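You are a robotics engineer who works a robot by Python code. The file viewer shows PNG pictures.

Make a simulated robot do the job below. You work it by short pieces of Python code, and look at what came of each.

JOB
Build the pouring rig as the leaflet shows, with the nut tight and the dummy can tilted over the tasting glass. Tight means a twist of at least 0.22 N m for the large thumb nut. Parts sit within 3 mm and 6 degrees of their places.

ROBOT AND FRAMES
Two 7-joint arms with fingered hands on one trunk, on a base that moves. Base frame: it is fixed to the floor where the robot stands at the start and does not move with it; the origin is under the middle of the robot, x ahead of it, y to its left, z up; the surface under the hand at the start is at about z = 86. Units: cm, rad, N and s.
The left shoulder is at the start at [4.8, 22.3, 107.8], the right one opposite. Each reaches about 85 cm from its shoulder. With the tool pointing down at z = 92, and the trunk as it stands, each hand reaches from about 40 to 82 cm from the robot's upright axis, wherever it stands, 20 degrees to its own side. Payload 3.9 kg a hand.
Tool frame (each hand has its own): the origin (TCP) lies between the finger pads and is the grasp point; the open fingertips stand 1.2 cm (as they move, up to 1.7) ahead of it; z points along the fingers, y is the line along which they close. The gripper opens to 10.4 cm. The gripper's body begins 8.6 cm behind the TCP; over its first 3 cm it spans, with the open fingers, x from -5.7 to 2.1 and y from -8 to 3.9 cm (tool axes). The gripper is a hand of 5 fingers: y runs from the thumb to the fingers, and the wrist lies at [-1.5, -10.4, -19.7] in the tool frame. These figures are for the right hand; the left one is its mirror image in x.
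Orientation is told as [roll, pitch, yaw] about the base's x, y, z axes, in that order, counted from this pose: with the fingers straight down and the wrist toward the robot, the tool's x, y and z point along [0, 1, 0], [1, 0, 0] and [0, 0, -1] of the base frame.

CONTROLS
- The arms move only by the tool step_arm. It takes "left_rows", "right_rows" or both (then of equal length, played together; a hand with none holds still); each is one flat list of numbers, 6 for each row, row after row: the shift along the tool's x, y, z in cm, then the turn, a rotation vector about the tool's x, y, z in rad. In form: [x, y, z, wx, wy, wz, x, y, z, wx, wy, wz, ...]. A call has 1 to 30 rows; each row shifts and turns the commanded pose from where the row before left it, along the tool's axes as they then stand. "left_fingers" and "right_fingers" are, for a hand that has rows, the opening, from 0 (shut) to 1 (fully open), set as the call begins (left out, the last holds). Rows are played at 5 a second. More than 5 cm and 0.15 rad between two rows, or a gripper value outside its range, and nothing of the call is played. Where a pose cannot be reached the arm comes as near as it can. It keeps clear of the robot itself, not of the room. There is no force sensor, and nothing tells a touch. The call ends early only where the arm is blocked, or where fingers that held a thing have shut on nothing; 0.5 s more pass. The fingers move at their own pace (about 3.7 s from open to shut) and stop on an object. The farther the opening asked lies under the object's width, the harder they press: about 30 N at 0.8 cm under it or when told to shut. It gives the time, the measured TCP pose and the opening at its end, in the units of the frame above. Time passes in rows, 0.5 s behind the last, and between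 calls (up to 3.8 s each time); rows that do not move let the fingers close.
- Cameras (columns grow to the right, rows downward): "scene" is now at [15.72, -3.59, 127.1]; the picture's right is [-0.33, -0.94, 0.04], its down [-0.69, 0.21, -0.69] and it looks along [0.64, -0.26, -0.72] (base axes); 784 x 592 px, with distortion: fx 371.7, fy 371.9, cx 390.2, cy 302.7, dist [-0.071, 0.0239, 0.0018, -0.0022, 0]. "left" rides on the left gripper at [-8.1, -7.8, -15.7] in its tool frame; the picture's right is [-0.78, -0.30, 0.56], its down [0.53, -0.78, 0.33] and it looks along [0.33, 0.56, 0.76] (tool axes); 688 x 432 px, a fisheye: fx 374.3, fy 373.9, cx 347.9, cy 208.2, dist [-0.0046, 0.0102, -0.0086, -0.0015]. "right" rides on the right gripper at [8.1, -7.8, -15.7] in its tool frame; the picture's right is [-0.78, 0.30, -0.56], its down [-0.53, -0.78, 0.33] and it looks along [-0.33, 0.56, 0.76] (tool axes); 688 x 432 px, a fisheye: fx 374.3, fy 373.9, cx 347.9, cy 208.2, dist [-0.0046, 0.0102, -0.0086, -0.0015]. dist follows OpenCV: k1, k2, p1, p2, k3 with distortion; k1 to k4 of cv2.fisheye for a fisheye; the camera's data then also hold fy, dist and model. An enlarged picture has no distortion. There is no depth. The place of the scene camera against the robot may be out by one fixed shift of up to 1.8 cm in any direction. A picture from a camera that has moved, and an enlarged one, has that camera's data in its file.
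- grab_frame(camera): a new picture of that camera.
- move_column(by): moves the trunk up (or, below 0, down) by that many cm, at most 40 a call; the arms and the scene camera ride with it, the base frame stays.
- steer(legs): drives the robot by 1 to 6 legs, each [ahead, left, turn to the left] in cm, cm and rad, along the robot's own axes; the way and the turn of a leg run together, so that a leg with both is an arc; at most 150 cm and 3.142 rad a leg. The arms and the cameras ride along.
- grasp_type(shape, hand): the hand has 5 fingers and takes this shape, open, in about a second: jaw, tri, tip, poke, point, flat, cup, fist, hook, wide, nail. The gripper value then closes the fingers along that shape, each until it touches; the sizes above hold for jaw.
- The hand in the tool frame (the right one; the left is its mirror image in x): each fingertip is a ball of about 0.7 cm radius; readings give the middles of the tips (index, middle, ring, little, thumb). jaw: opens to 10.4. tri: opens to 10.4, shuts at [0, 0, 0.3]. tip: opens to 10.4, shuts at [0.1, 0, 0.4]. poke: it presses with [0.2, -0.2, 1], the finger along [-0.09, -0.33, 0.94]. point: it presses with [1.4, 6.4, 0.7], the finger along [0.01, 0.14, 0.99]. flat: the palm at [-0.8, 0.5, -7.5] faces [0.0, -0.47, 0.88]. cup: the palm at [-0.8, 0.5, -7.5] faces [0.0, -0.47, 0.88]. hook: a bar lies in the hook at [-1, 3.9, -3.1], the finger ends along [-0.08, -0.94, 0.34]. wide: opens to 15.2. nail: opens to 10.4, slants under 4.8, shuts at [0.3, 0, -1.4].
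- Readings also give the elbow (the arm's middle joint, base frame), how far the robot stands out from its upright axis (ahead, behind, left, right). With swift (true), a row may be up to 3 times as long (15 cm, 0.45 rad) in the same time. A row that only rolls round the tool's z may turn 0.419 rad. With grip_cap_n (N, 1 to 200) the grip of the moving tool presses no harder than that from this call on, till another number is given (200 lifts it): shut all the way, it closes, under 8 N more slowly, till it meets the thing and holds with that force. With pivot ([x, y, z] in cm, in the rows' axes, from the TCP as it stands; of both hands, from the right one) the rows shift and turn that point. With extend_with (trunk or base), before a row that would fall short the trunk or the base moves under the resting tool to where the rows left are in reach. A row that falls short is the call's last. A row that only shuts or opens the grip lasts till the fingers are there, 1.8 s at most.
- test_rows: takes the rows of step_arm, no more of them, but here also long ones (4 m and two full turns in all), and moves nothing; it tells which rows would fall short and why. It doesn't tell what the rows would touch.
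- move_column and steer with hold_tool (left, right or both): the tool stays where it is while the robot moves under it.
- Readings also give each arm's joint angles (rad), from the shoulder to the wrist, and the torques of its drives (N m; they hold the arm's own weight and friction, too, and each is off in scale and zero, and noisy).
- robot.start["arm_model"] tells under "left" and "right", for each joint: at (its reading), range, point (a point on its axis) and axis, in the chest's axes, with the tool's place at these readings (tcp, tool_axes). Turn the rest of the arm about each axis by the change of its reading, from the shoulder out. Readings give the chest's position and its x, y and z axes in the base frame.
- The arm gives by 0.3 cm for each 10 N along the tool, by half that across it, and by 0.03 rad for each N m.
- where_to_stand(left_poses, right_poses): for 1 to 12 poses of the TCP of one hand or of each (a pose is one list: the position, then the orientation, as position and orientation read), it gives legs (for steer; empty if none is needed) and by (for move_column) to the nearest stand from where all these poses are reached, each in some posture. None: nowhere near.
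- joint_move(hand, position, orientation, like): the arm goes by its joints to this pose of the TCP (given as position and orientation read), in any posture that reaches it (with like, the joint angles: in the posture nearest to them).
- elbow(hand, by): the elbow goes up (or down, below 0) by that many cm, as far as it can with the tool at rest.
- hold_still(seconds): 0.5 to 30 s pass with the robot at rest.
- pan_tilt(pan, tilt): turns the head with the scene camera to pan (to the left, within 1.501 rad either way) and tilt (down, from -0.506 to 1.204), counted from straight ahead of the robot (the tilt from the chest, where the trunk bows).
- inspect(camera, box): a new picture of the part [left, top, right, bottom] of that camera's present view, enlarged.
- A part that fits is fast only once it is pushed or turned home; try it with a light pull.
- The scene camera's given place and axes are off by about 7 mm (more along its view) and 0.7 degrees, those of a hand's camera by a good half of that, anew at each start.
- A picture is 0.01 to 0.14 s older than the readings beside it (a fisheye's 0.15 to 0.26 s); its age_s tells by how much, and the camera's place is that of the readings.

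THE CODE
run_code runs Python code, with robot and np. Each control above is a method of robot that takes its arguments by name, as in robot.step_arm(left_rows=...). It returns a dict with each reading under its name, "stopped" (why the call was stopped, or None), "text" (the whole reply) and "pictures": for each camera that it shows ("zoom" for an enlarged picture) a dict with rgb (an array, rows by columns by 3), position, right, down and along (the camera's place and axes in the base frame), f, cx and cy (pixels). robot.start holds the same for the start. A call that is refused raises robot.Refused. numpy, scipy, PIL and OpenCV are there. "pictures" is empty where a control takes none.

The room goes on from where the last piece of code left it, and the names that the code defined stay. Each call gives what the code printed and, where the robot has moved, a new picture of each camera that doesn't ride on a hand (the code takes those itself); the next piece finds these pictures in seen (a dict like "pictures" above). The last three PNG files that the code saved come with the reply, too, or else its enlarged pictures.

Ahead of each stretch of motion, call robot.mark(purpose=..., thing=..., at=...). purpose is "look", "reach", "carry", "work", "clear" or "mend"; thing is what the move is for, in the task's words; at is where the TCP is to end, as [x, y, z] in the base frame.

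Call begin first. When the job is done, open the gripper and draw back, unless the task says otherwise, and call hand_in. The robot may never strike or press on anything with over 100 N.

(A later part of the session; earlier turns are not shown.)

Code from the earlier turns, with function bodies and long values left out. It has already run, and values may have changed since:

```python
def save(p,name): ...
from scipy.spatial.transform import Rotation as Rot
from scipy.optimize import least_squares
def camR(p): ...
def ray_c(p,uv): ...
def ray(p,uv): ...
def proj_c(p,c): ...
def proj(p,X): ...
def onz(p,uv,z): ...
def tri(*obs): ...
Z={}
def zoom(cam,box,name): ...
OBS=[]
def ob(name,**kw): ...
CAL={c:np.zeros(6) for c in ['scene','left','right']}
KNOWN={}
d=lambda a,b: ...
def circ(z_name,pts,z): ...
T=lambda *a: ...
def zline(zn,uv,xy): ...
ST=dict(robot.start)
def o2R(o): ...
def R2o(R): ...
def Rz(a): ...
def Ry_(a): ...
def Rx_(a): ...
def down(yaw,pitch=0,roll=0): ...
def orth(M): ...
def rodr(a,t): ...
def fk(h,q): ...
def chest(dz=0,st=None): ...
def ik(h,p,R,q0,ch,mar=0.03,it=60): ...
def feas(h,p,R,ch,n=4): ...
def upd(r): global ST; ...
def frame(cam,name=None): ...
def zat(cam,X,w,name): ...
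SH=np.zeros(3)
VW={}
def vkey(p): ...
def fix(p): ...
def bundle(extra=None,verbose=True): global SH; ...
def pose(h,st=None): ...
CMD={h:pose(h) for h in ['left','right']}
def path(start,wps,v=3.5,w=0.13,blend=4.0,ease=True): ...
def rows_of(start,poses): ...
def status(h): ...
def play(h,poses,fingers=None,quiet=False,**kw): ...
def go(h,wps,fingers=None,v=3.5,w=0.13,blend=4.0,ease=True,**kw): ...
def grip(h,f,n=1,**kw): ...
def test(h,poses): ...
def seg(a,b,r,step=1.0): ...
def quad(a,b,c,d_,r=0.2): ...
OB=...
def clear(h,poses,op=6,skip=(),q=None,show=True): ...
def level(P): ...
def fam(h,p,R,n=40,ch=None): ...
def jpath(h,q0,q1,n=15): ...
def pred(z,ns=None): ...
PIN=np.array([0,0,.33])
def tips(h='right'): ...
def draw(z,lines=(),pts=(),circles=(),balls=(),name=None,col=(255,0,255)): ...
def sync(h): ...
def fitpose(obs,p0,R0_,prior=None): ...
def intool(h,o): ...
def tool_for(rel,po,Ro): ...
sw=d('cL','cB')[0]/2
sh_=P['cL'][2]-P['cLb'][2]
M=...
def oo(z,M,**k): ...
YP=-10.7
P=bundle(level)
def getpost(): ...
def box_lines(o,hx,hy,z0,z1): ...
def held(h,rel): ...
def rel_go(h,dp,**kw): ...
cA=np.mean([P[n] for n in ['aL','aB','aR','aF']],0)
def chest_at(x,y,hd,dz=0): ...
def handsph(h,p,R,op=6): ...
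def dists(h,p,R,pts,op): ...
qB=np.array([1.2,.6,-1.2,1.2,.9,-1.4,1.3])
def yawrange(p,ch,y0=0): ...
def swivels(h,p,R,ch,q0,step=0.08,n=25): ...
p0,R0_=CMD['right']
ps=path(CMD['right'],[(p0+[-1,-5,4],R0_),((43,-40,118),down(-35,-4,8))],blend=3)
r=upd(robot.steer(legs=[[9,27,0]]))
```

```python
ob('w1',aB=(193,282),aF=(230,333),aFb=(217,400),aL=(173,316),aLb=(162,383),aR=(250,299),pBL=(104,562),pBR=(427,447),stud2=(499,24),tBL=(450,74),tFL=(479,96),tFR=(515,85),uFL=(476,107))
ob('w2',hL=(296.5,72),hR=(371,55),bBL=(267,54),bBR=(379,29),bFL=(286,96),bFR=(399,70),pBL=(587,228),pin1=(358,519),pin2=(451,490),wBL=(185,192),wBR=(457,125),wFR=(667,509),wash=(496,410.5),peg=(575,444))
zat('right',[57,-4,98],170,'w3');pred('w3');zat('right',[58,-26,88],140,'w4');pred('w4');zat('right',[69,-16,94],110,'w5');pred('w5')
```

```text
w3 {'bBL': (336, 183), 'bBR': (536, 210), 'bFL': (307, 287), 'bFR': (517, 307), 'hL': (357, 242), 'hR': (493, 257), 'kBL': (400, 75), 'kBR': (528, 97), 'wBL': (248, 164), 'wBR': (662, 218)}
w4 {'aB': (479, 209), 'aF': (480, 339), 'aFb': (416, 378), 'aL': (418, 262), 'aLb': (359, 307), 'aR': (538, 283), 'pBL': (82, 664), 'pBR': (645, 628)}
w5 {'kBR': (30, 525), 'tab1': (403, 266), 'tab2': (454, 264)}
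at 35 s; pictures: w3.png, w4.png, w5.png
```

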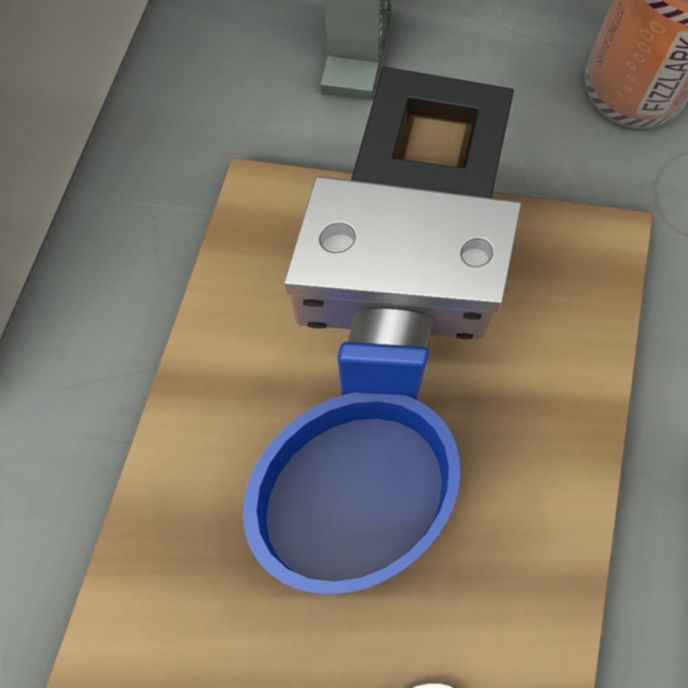

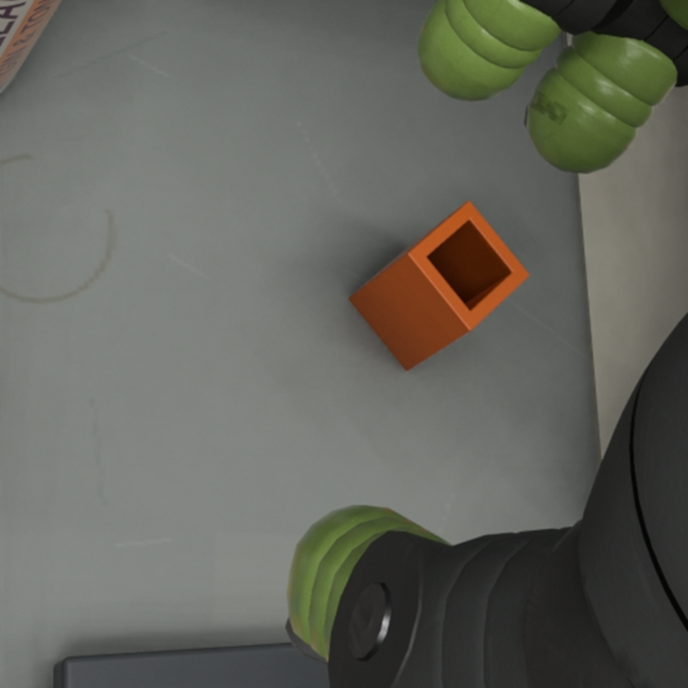

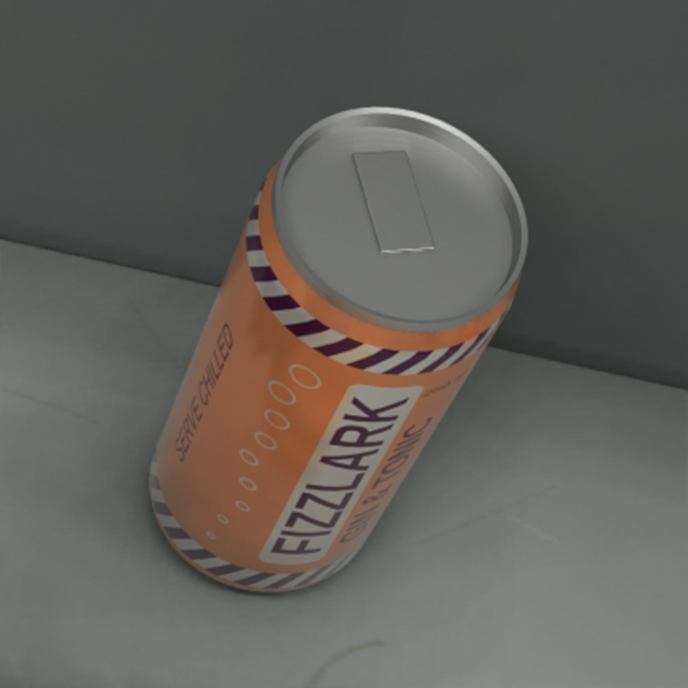

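```python
STAND=1;SO={0:np.zeros(3),1:np.zeros(3)}
for z in Z: Z[z]['stand']=1 if z in('R4','w1','w2','w3','w4','w5') else 0
_zoom=zoom;_frame=frame
def zoom(cam,box,name):
    p=robot.inspect(camera=cam,box=[int(round(x)) for x in box])['pictures']['zoom'];p['cam']=cam;p['stand']=STAND;Z[name]=p;save(p,name+'.png');return p
def frame(cam,name=None):
    p=robot.grab_frame(camera=cam)['pictures'][cam];p['cam']=cam;p['stand']=STAND
    if name: Z[name]=p;save(p,name+'.png')
    return p
CEN=np.array([20,0,0.])
def fix(p):
    c=CAL[p['cam']]+VW.get(vkey(p),0)
    R=camR(p);q=dict(p);pos=p['position']+R@c[:3]+(SH if p['cam']=='scene' else 0)
    R2=R@Rot.from_rotvec(c[3:]).as_matrix()
    so=SO[p.get('stand',STAND)];Rs=Rz(np.degrees(so[2]))
    q['position']=Rs@(pos-CEN)+CEN+[so[0],so[1],0];q['right'],q['down'],q['along']=(Rs@R2).T
    return q
KST={k:0 for k in KNOWN}
def bundle(extra=None,verbose=True):
    global SH
    names=sorted({k for _,k,_ in OBS})
    names=[n for n in names if len({vkey(Z[z]) for z,k,_ in OBS if k==n})>1 or n in KNOWN]
    X0=[KNOWN[n][0] if n in KNOWN else tri(*[(fix(Z[z]),uv) for z,k,uv in OBS if k==n])[0] for n in names]
    cams=['scene','left','right']
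    O=[(z,k,uv) for z,k,uv in OBS if k in names]
    views=sorted({vkey(Z[z]) for z,k,uv in O});nv=len(views)
    dirs=np.array([ray_c(Z[z],uv) for z,k,uv in O]);Rs=np.array([camR(Z[z]) for z,k,uv in O]);Ps=np.array([Z[z]['position'] for z,k,uv in O])
    sg=np.array([max(0.0005,1.5/Z[z]['f']) for z,k,uv in O])[:,None];si=np.array([Z[z]['stand'] for z,k,uv in O])
    ci=np.array([cams.index(Z[z]['cam']) for z,k,uv in O]);ni=np.array([names.index(k) for z,k,uv in O]);vi=np.array([views.index(vkey(Z[z])) for z,k,uv in O])
    n1=21+6*nv;n0=n1+3*STAND
    def tostand(X,so):
        Y=X-CEN-np.c_[so[:,:2],np.zeros(len(so))];c,s=np.cos(so[:,2]),np.sin(so[:,2])
        return np.c_[c*Y[:,0]+s*Y[:,1],-s*Y[:,0]+c*Y[:,1],Y[:,2]]+CEN
    def res(x,raw=False):
        C=x[:18].reshape(3,6);sh=x[18:21];V=x[21:n1].reshape(-1,6);so=np.r_[x[n1:n0],0,0,0].reshape(-1,3);X=x[n0:].reshape(-1,3)
        CC=C[ci]+V[vi]
        dR=Rot.from_rotvec(CC[:,3:]).as_matrix()
        c=np.einsum('nji,nj->ni',Rs,tostand(X[ni],so[si])-Ps-(ci==0)[:,None]*sh)-CC[:,:3]
        c=np.einsum('nji,nj->ni',dR,c);dist=np.linalg.norm(c,axis=1,keepdims=True);e=(c/dist-dirs)
        if raw: return e*dist
        r=[(e/sg).ravel(),C[0]/[.4,.4,.6,.009,.009,.009],sh/0.9,C[1]/[.25,.25,.35,.005,.005,.005],C[2]/[.25,.25,.35,.005,.005,.005],(V/[.08,.08,.08,.0015,.0015,.0015]).ravel(),(np.diff(so,axis=0)/[.5,.5,.005]).ravel()]
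        P=dict(zip(names,X))
        for n in KNOWN:
            if n in P: r.append((tostand(P[n][None],so[[KST[n]]])[0]-KNOWN[n][0])/KNOWN[n][1])
        if extra: r.append(extra(P))
        return np.concatenate(r)
    s=least_squares(res,np.r_[np.concatenate([CAL[c] for c in cams]),SH,np.concatenate([VW.get(v,np.zeros(6)) for v in views]),np.concatenate([SO[i] for i in range(STAND)]),np.ravel(X0)],loss='soft_l1',f_scale=2,x_scale='jac',max_nfev=30)
    for i,c in enumerate(cams): CAL[c]=s.x[6*i:6*i+6]
    SH=s.x[18:21]
    for i,v in enumerate(views): VW[v]=s.x[21+6*i:27+6*i]
    for i in range(STAND): SO[i]=s.x[n1+3*i:n1+3*i+3]
    P={n:X for n,X in zip(names,s.x[n0:].reshape(-1,3)) if n not in KNOWN}
    e=np.linalg.norm(res(s.x,True),axis=1)
    if verbose:
        print('right',CAL['right'][:3],np.degrees(CAL['right'][3:]),'SO',SO,'max view',np.abs(s.x[21:n1].reshape(-1,6)).max(0))
        print('rms %.3f'%np.sqrt((e**2).mean()),'worst',[(O[i][0],O[i][1],round(float(e[i]),2)) for i in np.argsort(-e)[:5]])
    return P
ob('w3',bBL=(316,178),bBR=(520,203),bFL=(285,284),bFR=(501,303),hL=(337.5,237.5),hR=(477,252.5),kBL=(383,68),kBR=(514,89),wBL=(233,159),wBR=(651,213))
ob('w4',aB=(469,200),aF=(471,331),aFb=(407,370),aL=(409,252),aLb=(349,299),aR=(529,275),pBL=(63,660))
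ob('w5',tab1=(381,252),tab2=(434,249))
P=bundle(level);print(VW[vkey(Z['w3'])],VW[vkey(Z['w1'])])
old=np.array([45.74,-26.26,112.94]);post=getpost()
for n in OB: OB[n][:,:3]+=P['stud2']-old
OBREF=P['stud2'].copy()
cA=np.mean([P[n] for n in ['aL','aB','aR','aF']],0);print(cA)
Ra=down(-64,-7,-10);pa=cA+[0,0,-1.4]-Ra@PIN
ps=path(CMD['right'],[(pa+[-2,5,16],Ra),(pa+[0,0,4.5],Ra)])
clear('right',ps+[(pa,Ra)],op=5);test('right',ps+[(pa,Ra)])
```

```text
right [-0.03  -0.181 -0.356] [-0.13  -0.145  0.29 ] SO {0: array([0.134, 0.292, 0.001]), 1: array([0., 0., 0.])} max view [0.076 0.087 0.232 0.002 0.001 0.001]
rms 0.032 worst [('r1', 'wBR', 0.15), ('t3', 'aL', 0.12), ('r3', 'wFR', 0.11), ('r3', 'pFR', 0.11), ('r1', 'bBR', 0.1)]
[ 0.011  0.087  0.232 -0.002 -0.001  0.   ] [-0.076  0.035 -0.    -0.001 -0.001 -0.001]
post [ 45.873 -25.92  110.747] [ 45.878 -25.903 112.958]
[ 58.53  -29.078  90.409]
{('post', 'hand'): (4.5, 4), ('leaf', 'hand'): (2.3, 11), ('can', 'hand'): (2.4, 11), ('head', 'hand'): (6.0, 11), ('table', 'hand'): (3.2, 11), ('post', 'arm'): (2.3, 11)} q [ 0.962  1.015 -1.166  1.279  0.509 -1.399  1.451] elbow [ 25.554 -21.31  114.418]
every row is in reach
right fingertips at the last pose, as now bent (base frame): [[60.7, -31.8, 89.2], [59.1, -32.5, 89.5], [56.6, -28.6, 95.1], [55.5, -28.8, 96.0], [57.1, -26.3, 88.7]]
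at 35 s; pictures: scene
```

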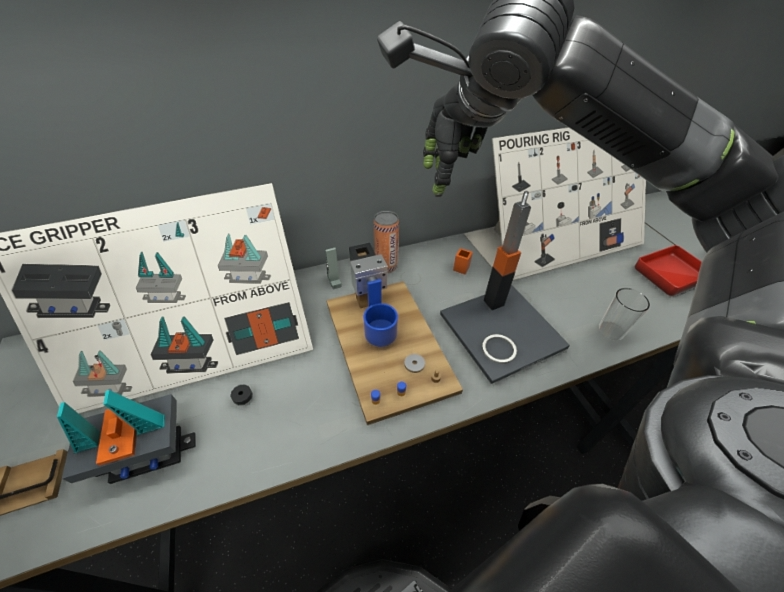

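```python
ps=path(CMD['right'],[(pa+[-2,5,16],Ra),(pa+[0,0,4.5],Ra)],v=2.6)
play('right',ps,fingers=0.45)
frame('right','R5');zat('right',cA,150,'x1');pred('x1')
```

```text
right t 38.6 p [ 58.48 -29.22  93.91] o [ -9.8  -7.  -64.2] err [-0.084 -0.203  0.078] [ 0.05 -0.2  -0.2 ] grip 4.59 
   q [1.014, 1.063, -1.121, 1.365, 0.536, -1.491, 1.396] tq [13.58, 6.87, 7.14, 0.45, -0.77, -0.01, 0.0] elbow [24.73, -22.27, 115.49]
x1 {'aB': (309, 175), 'aF': (410, 463), 'aFb': (223, 499), 'aL': (245, 371), 'aLb': (68, 421), 'aR': (456, 272)}
at 39 s; pictures: scene, R5.png, x1.png
```

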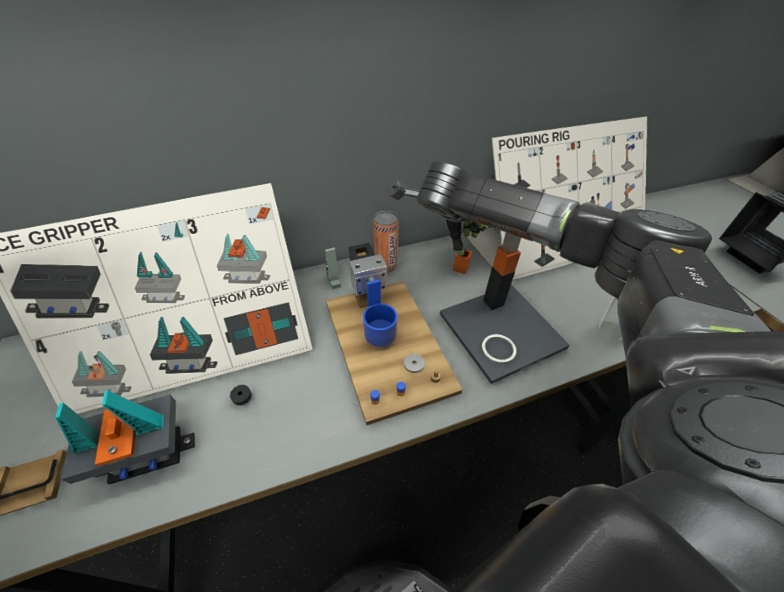

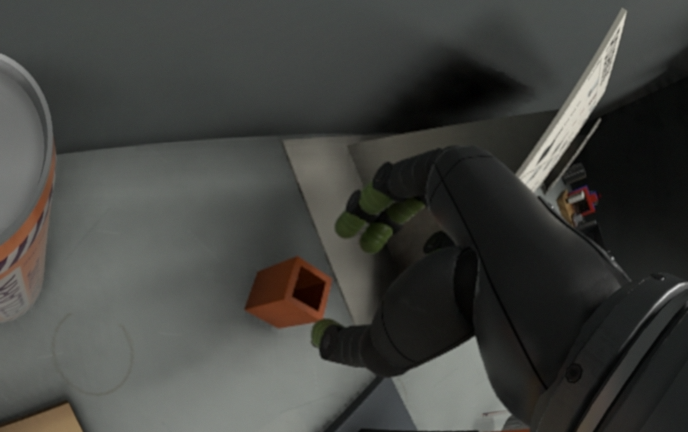

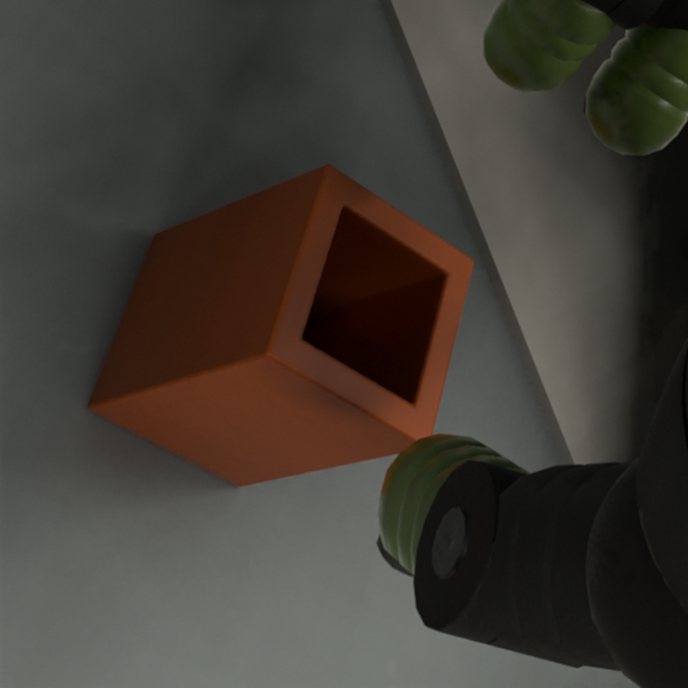

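```python
o=fitpose(oo('x1',M,L=(268,353),B=(328,163),R=(474,259),Lb=(87,406),Fb=(238,487)),cA-[0,0,sh_],Rz(27.6),prior=[.001]*3)
print('vs',cA-[0,0,sh_])
q=np.array(ST['right_joint angles']);cp,cR=chest();x,R,pts,_=fk('right',q);print(cR@x+cp,dists('right',*pose('right'),pts@cR.T+cp,4.6))
pa=o[0]+[0,0,sh_-1.4]-Ra@PIN;print(pa)
clear('right',[(pa,Ra)],op=4.6)
sync('right');go('right',[(pa,Ra)],v=1.8)
grip('right',0.0,3,grip_cap_n=12);print(ST['right_fingertips'])
zat('right',cA-[0,0,1],170,'x2');pred('x2');zat('scene',cA,90,'x3');pred('x3')
```

```text
fit [ 58.511 -29.427  86.072] rpy [ 0.03 -0.04 27.58] rms px 1.2
vs [ 58.53  -29.078  85.993]
[ 58.312 -29.136  93.945] {'post-h': 5.5, 'leaf-h': 2.4, 'post-a': 2.7}
[ 58.545 -29.366  89.411]
{('post', 'hand'): (5.6, 0), ('leaf', 'hand'): (2.0, 0), ('can', 'hand'): (2.5, 0), ('head', 'hand'): (6.3, 0), ('table', 'hand'): (3.3, 0), ('post', 'arm'): (2.0, 0)} q [ 0.958  1.014 -1.147  1.275  0.503 -1.403  1.436] elbow [ 25.419 -21.459 114.127]
right t 39.8 p [ 58.75 -29.28  89.38] o [ -9.8  -7.  -64.2] err [ 0.205  0.086 -0.031] [ 0.05 -0.2  -0.2 ] grip 4.59 
   q [0.949, 1.016, -1.131, 1.286, 0.497, -1.41, 1.44] tq [13.72, 6.81, 6.68, 0.14, -0.87, -0.04, 0.01] elbow [25.14, -21.21, 114.41]
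right t 41.8 p [ 58.73 -29.29  89.38] o [ -9.8  -7.  -64.2] err [ 0.185  0.076 -0.031] [ 0.05 -0.2  -0.2 ] grip 2.41 
   q [0.949, 1.016, -1.131, 1.286, 0.497, -1.41, 1.44] tq [14.13, 7.0, 6.76, 0.59, -0.82, -0.11, 0.04] elbow [25.14, -21.21, 114.41]
[[0.87, 1.72, 0.41], [-0.99, 1.86, 0.38], [-2.41, -0.68, -6.22], [-3.61, -0.81, -6.8], [0.06, -2.23, 0.32]]
x2 {'aB': (342, 161), 'aF': (451, 457), 'aFb': (233, 498), 'aL': (297, 358), 'aLb': (86, 417), 'aR': (479, 266)}
x3 {'aB': (353, 248), 'aF': (424, 347), 'aFb': (398, 476), 'aL': (314, 313), 'aLb': (293, 442), 'aR': (461, 281)}
at 42 s; pictures: scene, x2.png, x3.png
```

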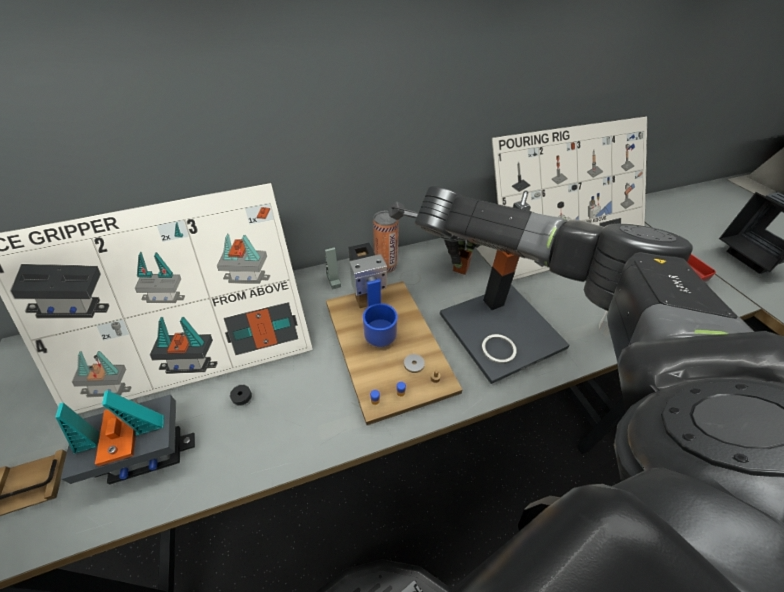

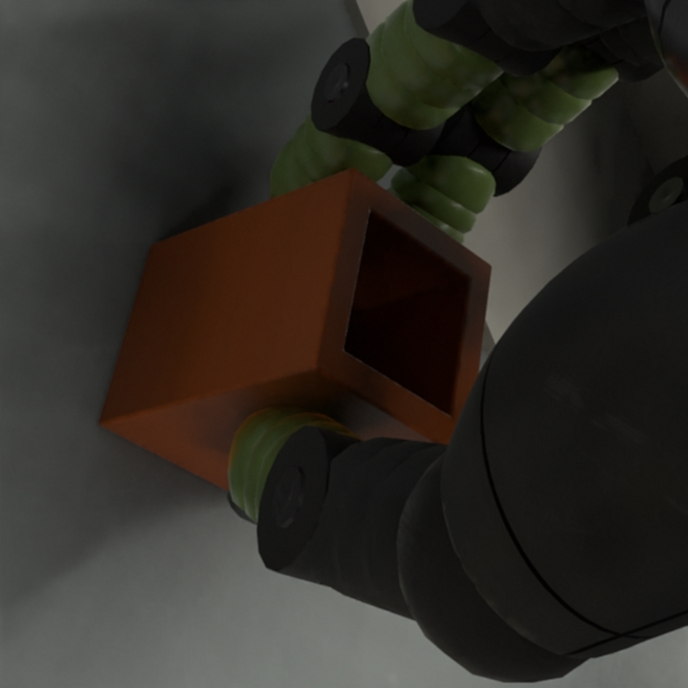

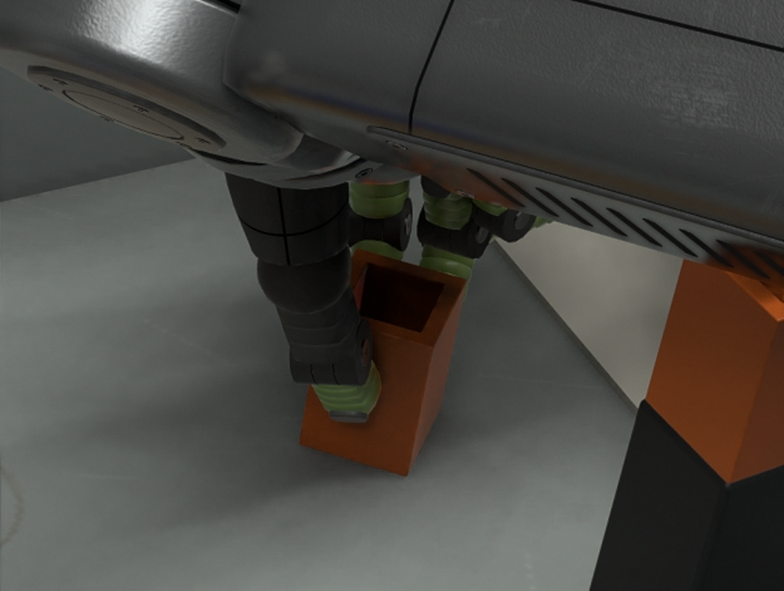

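```python
o=fitpose(oo('x2',M,L=(317,370),B=(352,168),R=(492,267),Lb=(99,423),Bb=(153,243))+oo('x3',M,B=(356,251),R=(469,279),F=(433,348),Fb=(407,476),Lb=(299,444)),cA-[0,0,sh_],Rz(27.6))
rel=intool('right',(o[0],o[1]@Rz(-90)));print(rel[0])
ph,Rh=tool_for(rel,post+[0,0,.7],Rz(YP));print(ph,np.degrees(R2o(Rh)))
p0,R0_=CMD['right']
ps=path(CMD['right'],[(p0+[0,0.5,5],R0_),(p0+[-2,5,17],R0_),(ph+[1.5,13.5,5],Rh)],v=3.2)
clear('right',ps,op=3);test('right',ps)
robot.mark(purpose='carry',thing='second orange spacer sleeve',at=[float(x) for x in ph-[0,0,9]])
play('right',ps)
def steer(legs,**kw):
    global STAND
    r=upd(robot.steer(legs=legs,**kw));print(r['stopped'],r['robot x, y, heading']);STAND+=1;SO[STAND]=np.zeros(3);sync('left');sync('right');status('right')
steer([[-1.4,-13.5,0]])
zat('right',post+[0,0,3],200,'y1');pred('y1');zat('scene',post+[0,0,4],120,'y2');pred('y2');zat('scene',[47,-10,90],250,'y3');pred('y3')
```

```text
fit [ 58.4   -29.172  86.09 ] rpy [-0.48 -0.34 29.65] rms px 1.45
[ 0.309 -0.652  3.229]
[ 46.207 -25.732 114.733] [-10.17   -6.592 -14.533]
{('post', 'hand'): (4.6, 7), ('leaf', 'hand'): (2.0, 0), ('can', 'hand'): (3.5, 0), ('head', 'hand'): (6.8, 0), ('table', 'hand'): (4.6, 0), ('post', 'arm'): (2.1, 0)} q [ 1.364  1.38  -0.817  2.2    1.117 -1.737  0.828] elbow [ 17.291 -26.46  124.107]
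every row is in reach
right fingertips at the last pose, as now bent (base frame): [[49.6, -11.9, 119.3], [49.4, -13.6, 119.6], [45.9, -13.1, 126.0], [45.6, -14.1, 126.8], [45.6, -11.8, 119.1]]
right t 45.3 p [ 47.64 -12.33 119.7 ] o [-10.3  -6.4 -14.4] err [-0.067 -0.098 -0.033] [-0.04  0.19  0.14] grip 2.42 
   q [1.367, 1.388, -0.817, 2.204, 1.126, -1.735, 0.824] tq [9.15, 1.88, 6.87, -2.24, -0.69, 0.31, -0.01] elbow [17.12, -26.56, 124.27]
None [7.2, 14.13, -0.004]
right t 47.4 p [ 46.19 -25.83 119.71] o [-10.1  -6.5 -14.4] err [0. 0. 0.] [0. 0. 0.] grip 2.33 
   q [1.365, 1.389, -0.815, 2.208, 1.126, -1.731, 0.829] tq [9.04, 1.95, 6.86, -1.73, -0.81, 0.34, 0.04] elbow [15.49, -39.97, 124.23]
y1 {'aB': (167, 70), 'aF': (117, 146), 'aFb': (71, 172), 'aL': (101, 78), 'aLb': (57, 107), 'aR': (182, 135), 'cB': (370, 633), 'cL': (311, 660), 'cLb': (252, 655), 'pBR': (140, 405), 'stud': (353, 307), 'stud2': (354, 306), 'tBL': (282, 277), 'tFL': (259, 341), 'tFR': (315, 367), 'uBL': (270, 266), 'uFL': (241, 348), 'uFR': (313, 380)}
y2 {'stud': (376, 372), 'stud2': (376, 370), 'tBL': (317, 443), 'tFL': (353, 480), 'tFR': (411, 463), 'uBL': (303, 451), 'uFL': (348, 497), 'uFR': (422, 475)}
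y3 {'aB': (529, 16), 'aF': (550, 56), 'aFb': (547, 103), 'aL': (510, 43), 'aLb': (509, 89), 'aR': (568, 30), 'bBL': (109, 82), 'bBR': (219, 56), 'bFL': (118, 124), 'bFR': (231, 98), 'hL': (133, 100), 'hR': (207, 83), 'kBL': (116, 31), 'kBR': (189, 14), 'pBL': (443, 231), 'pBR': (692, 140), 'pFL': (583, 481), 'peg': (391, 453), 'pin1': (173, 531), 'pin2': (266, 501), 'wBL': (73, 196), 'wBR': (336, 130), 'wFR': (480, 512), 'wash': (329, 415)}
at 47 s; pictures: scene, y1.png, y2.png, y3.png
```

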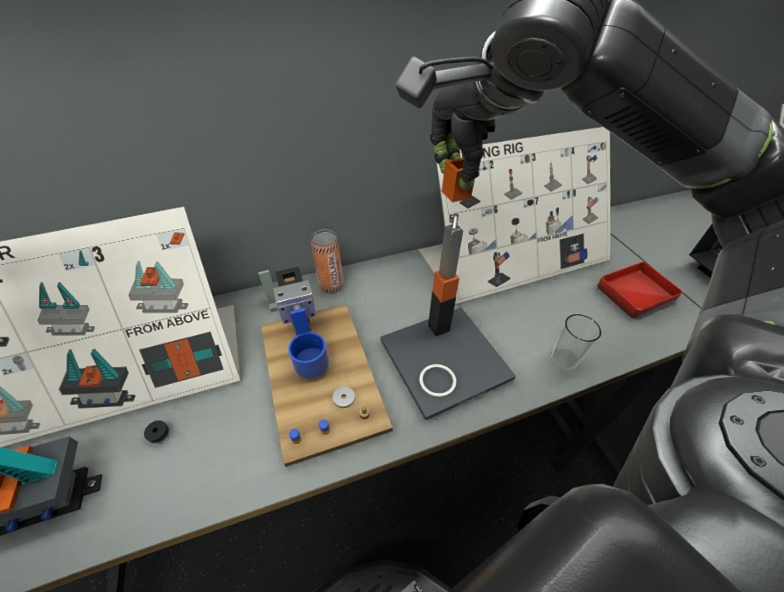

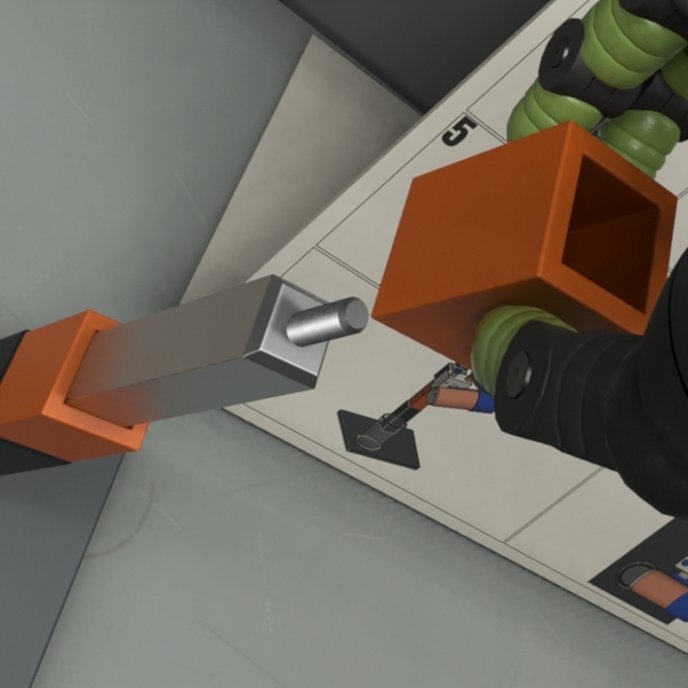

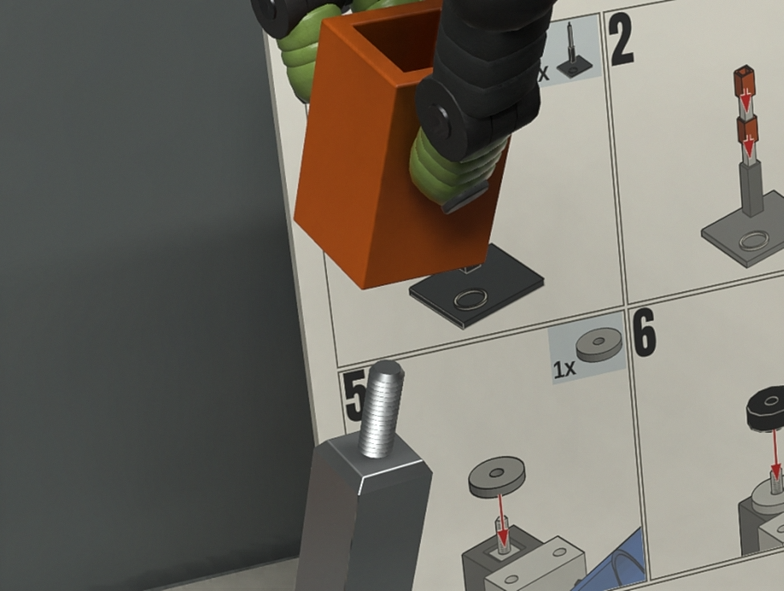

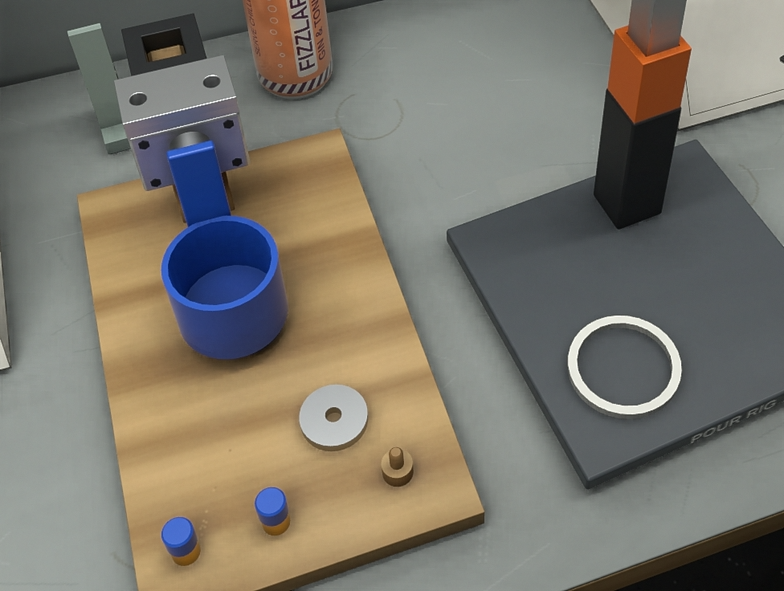

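```python
ob('y1',stud2=(357,315),tBL=(285,285),tFL=(262,349),tFR=(317,375),uBL=(273,274),uFL=(244,356),uFR=(315,388))
ob('y2',stud2=(386,368),tBL=(327,440),tFL=(363,478),tFR=(421,461),uBL=(314,448),uFL=(359,495),uFR=(432,473))
ob('y3',hL=(138,99),hR=(212,81.5),kBL=(121,29),kBR=(194,13),pBL=(447,231),pBR=(697,140),pFL=(587,481),peg=(395,452),pin1=(177,531),pin2=(270,501),wBL=(77,195),wBR=(340,128),wFR=(484,512),wash=(333.5,414.5))
P=bundle(level);post=getpost()
def reob():
    global OBREF
    for n in OB: OB[n][:,:3]+=P['stud2']-OBREF
    OBREF=P['stud2'].copy()
reob()
o=fitpose(oo('y1',M,L=(569,121),B=(677,198),F=(539,277),Fb=(372,316),Lb=(414,178))+oo('y2',M,L=(324,19),F=(399,87),Fb=(362,289),Lb=(293,219),Rb=(485,261)),post+[0,0,6],Rz(YP))
rel=intool('right',o);print(rel[0])
go('right',[tool_for(rel,post+[0,0,.6],Rz(YP))],v=2)
o=held('right',rel);print(o[0])
zat('right',post+[0,0,1],170,'y4');zat('scene',post+[0,0,1],110,'y5')
for z in['y4','y5']: draw(z,lines=box_lines(o,sw,sw,0,sh_)+box_lines((post,Rz(YP)),.98,.98,-9,-.3))
```

```text
right [-0.022 -0.185 -0.35 ] [-0.134 -0.154  0.287] SO {0: array([ 0.038,  0.219, -0.001]), 1: array([-0.095, -0.078, -0.002]), 2: array([0., 0., 0.])} max view [0.073 0.091 0.232 0.002 0.001 0.001]
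rms 0.032 worst [('r1', 'wBR', 0.16), ('t3', 'aL', 0.12), ('r3', 'wFR', 0.12), ('r3', 'pFR', 0.11), ('r1', 'bBR', 0.1)]
post [ 45.736 -26.04  110.741] [ 45.741 -26.022 112.951]
fit [ 46.067 -25.901 116.027] rpy [  1.33  -0.59 -11.39] rms px 2.93
[ 0.541 -0.516  3.609]
right t 48.8 p [ 45.88 -25.85 114.89] o [-11.2  -5.7 -13.6] err [-0.031  0.041 -0.129] [ 0.27  0.17 -0.07] grip 2.32 
   q [1.246, 1.456, -0.874, 2.272, 1.052, -1.606, 0.881] tq [8.18, 4.28, 7.09, -1.7, -0.79, 0.37, 0.02] elbow [13.19, -40.2, 123.77]
[ 45.694 -25.982 111.212]
at 49 s; pictures: scene, y4.png, y5.png
```

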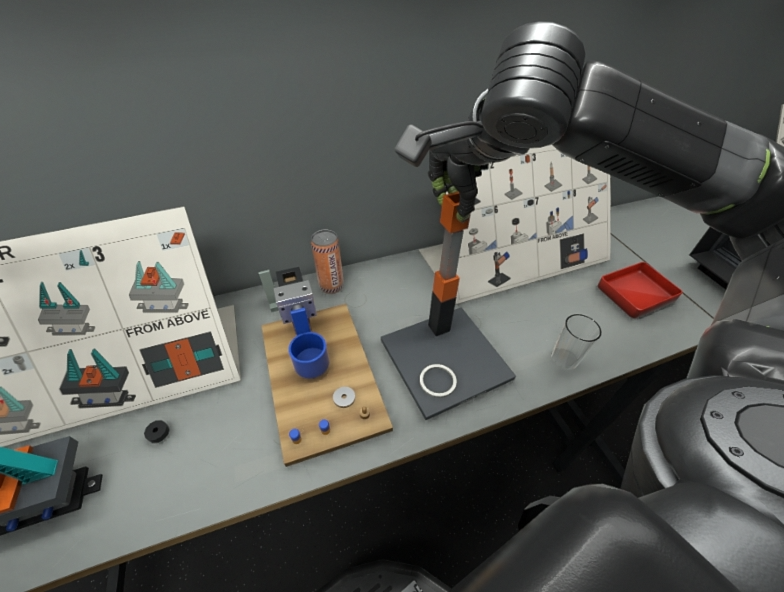

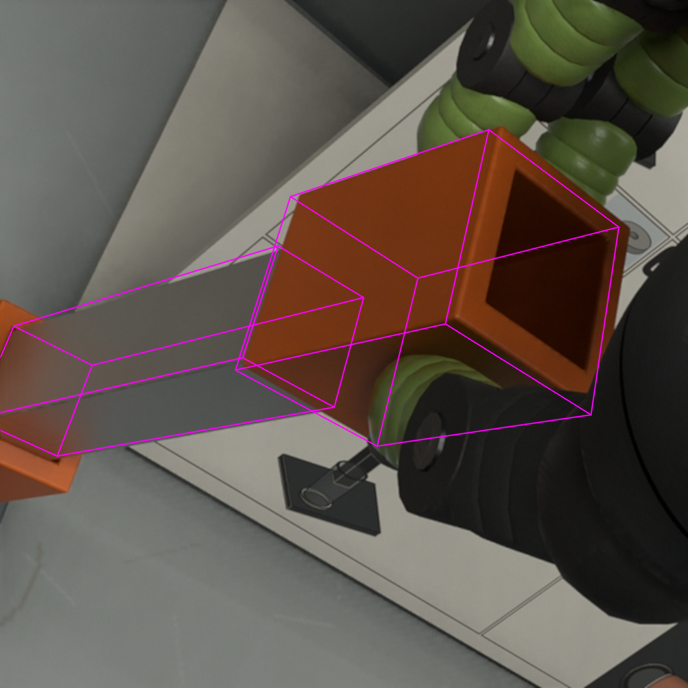

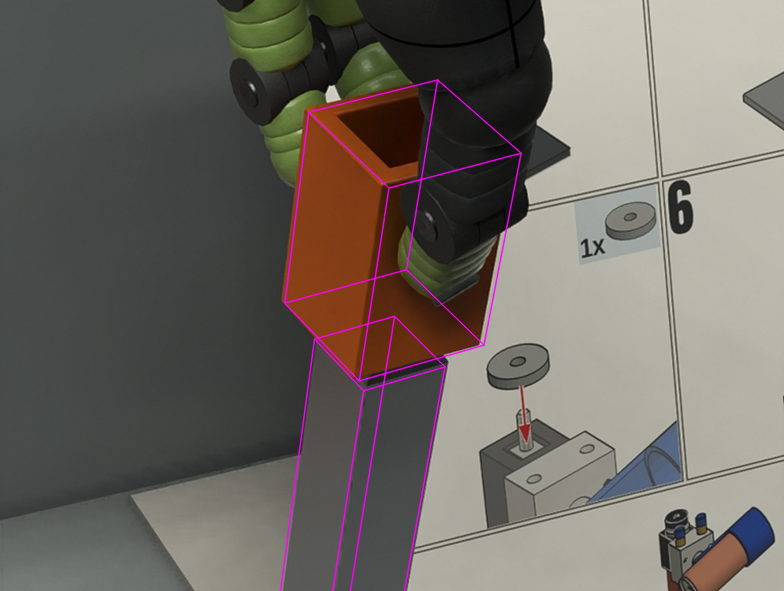

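```python
p0,R0_=CMD['right']
play('right',[(p0+[-0.02,-0.03,-z],R0_) for z in [.3,.8,1.3,1.9,2.8,4,5.3,6.4,7.1,7.3]])
print(ST['right_fingertips'])
o=held('right',rel);print(o[0])
zat('right',o[0]+[0,0,3],200,'y4');zat('scene',o[0]+[0,0,3],130,'y5')
for z in['y4','y5']: draw(z,lines=box_lines(o,sw,sw,0,sh_))
```

```text
right t 51.2 p [ 46.02 -25.89 107.56] o [-11.1  -5.7 -13.9] err [ 0.129  0.031 -0.159] [ 0.43  0.13 -0.28] grip 2.39 
   q [1.073, 1.515, -0.99, 2.32, 0.869, -1.412, 1.007] tq [6.47, 4.29, 6.67, -0.2, -0.35, 0.37, 0.07] elbow [11.97, -40.24, 123.65]
[[0.9, 1.77, 0.42], [-0.93, 1.87, 0.38], [-2.47, -0.4, -6.49], [-3.65, -0.62, -7.0], [-0.08, -2.16, 0.33]]
[ 45.836 -26.011 103.881]
at 51 s; pictures: scene, y4.png, y5.png
```

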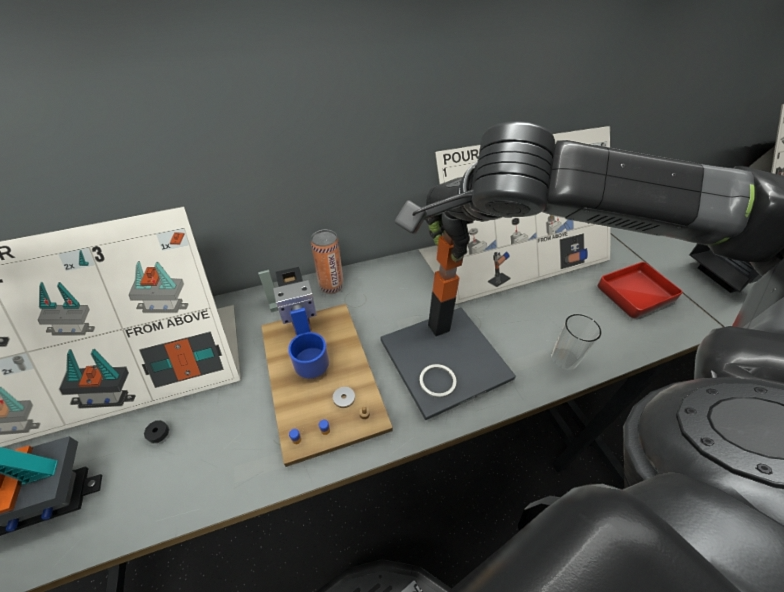

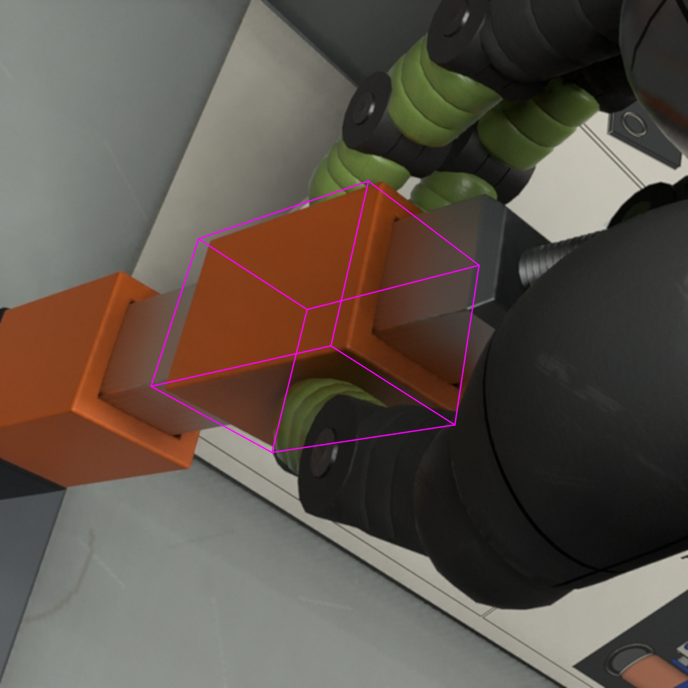

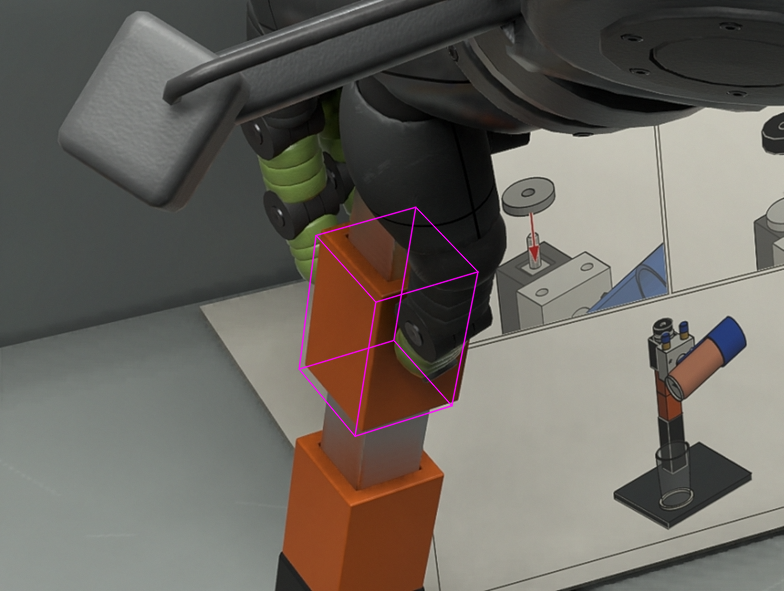

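```python
gb=circ('s8',[(122,410),(140,455),(180,496),(230,524),(280,535),(310,532)],86.1);print(gb)
for z in [95,95.3,95.6]: print('rim',z,circ('s8',[(310,145),(330,103),(395,85),(480,105),(600,180),(647,275),(625,320),(565,336),(470,313),(360,246)],z),circ('u6',[(503,470),(530,422),(595,403),(680,432),(728,505),(700,562),(640,580),(540,546)],z))
print('ring',circ('s4',[(180,360),(205,310),(260,295),(320,314),(353,375),(330,425),(275,443),(210,418)],87.75),circ('y3',[(577,362),(592,332),(622,324),(655,336),(673,368),(660,396),(628,406),(594,393)],87.75),circ('r3',[(264,320),(300,258),(360,240),(415,287),(380,345),(320,368)],87.75),P['pFL'],P['cFb'])
G=np.r_[gb[0],95.3]
Rg=down(20);pg=G+[0,0,-1.6+.33]
p0,R0_=CMD['right']
ps=path(CMD['right'],[(p0+[0,0,9.5],R0_),((36,-36,116),down(0)),(pg+[0,0,14],Rg),(pg+[0,0,4.5],Rg)],blend=2.5)
qq=clear('right',ps,op=8,skip=['head']);test('right',ps+[(pg,Rg)])
clear('right',path((pg,Rg),[(pg+[0,0,6],Rg),((37,-18.6,101),down(30)),((37,-18.6,95.4),down(30))]),op=6,q=qq,skip=['glass'])
```

```text
(array([ 27.274, -41.266]), np.float64(4.826), 0.012)
rim 95 (array([ 27.366, -41.537]), np.float64(5.972), 0.037) (array([ 27.367, -41.451]), np.float64(5.966), 0.017)
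rim 95.3 (array([ 27.257, -41.175]), np.float64(5.914), 0.037) (array([ 27.244, -41.232]), np.float64(5.928), 0.016)
rim 95.6 (array([ 27.147, -40.812]), np.float64(5.856), 0.036) (array([ 27.121, -41.014]), np.float64(5.891), 0.016)
ring (array([ 37.14 , -18.435]), np.float64(5.223), 0.022) (array([ 37.073, -18.441]), np.float64(5.183), 0.028) (array([ 37.037, -18.237]), np.float64(6.223), 0.035) [ 33.141 -12.587  87.339] [ 35.693 -42.245  86.009]
{('post', 'hand'): (0.9, 0), ('glass', 'hand'): (2.5, 15)} q [ 1.511  2.193 -1.752  1.898  2.029 -0.862 -0.885] elbow [ -9.54  -35.681 125.306]
every row is in reach
right fingertips at the last pose, as now bent (base frame): [[28.7, -39.7, 93.6], [29.4, -41.4, 93.6], [27.7, -43.7, 100.5], [28.0, -44.9, 101.0], [25.2, -41.9, 93.6]]
{('post', 'hand'): (2.9, 8)} q [ 1.254  1.73  -1.668  2.338  1.184 -0.603  0.2  ] elbow [  4.784 -40.649 125.383]
at 51 s; pictures: scene
```

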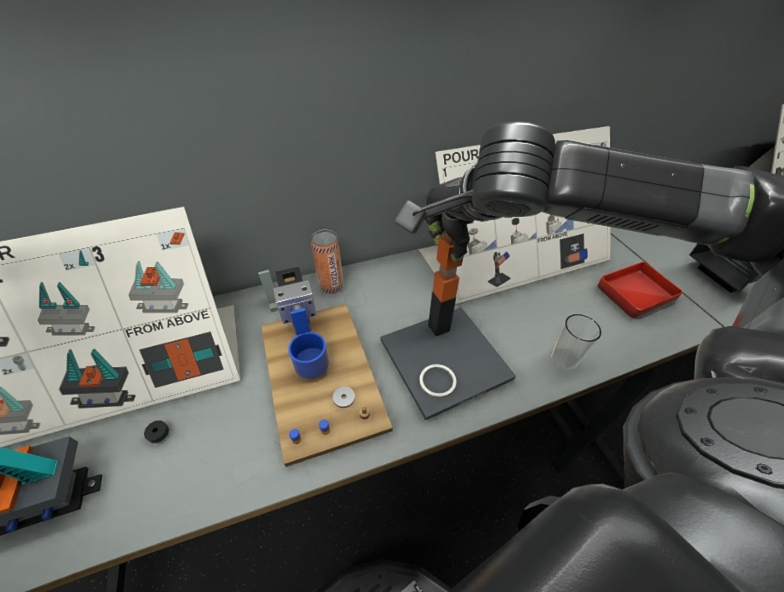

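```python
robot.mark(purpose='clear',thing='second orange spacer sleeve',at=[46,-26,117])
grip('right',0.44,1)
robot.mark(purpose='reach',thing='tasting glass',at=[float(x) for x in pg])
play('right',ps,fingers=0.78)
zat('right',G-[0,0,2],230,'g1');zat('scene',G,130,'g2');zat('scene',post-[0,0,7],140,'g3')
tp=tips()
for z in['g1','g2']: draw(z,circles=[(G,2.96,(0,0,1)),(G-[0,0,9.25],2.41,(0,0,1))],balls=[(t,.7) for t in tp[[0,1,4]]])
```

```text
right t 52.8 p [ 45.89 -25.75 107.56] o [-11.2  -5.8 -13.6] err [-0.001  0.171 -0.159] [ 0.31  0.1  -0.  ] grip 4.55 
   q [1.073, 1.515, -0.988, 2.318, 0.871, -1.412, 1.005] tq [7.47, 5.63, 7.17, -0.86, -0.77, 0.21, 0.05] elbow [11.97, -40.24, 123.65]
right t 57.1 p [ 27.21 -41.2   98.67] o [ 0.  -0.1 20.2] err [-0.064  0.066  0.14 ] [ 0.02 -0.05  0.17] grip 8.26 
   q [1.571, 2.206, -1.766, 1.904, 1.99, -0.902, -0.862] tq [-2.05, -0.33, 7.68, -0.61, 0.45, 0.47, 0.0] elbow [-9.4, -35.39, 124.07]
at 57 s; pictures: scene, g3.png, g1.png, g2.png
```

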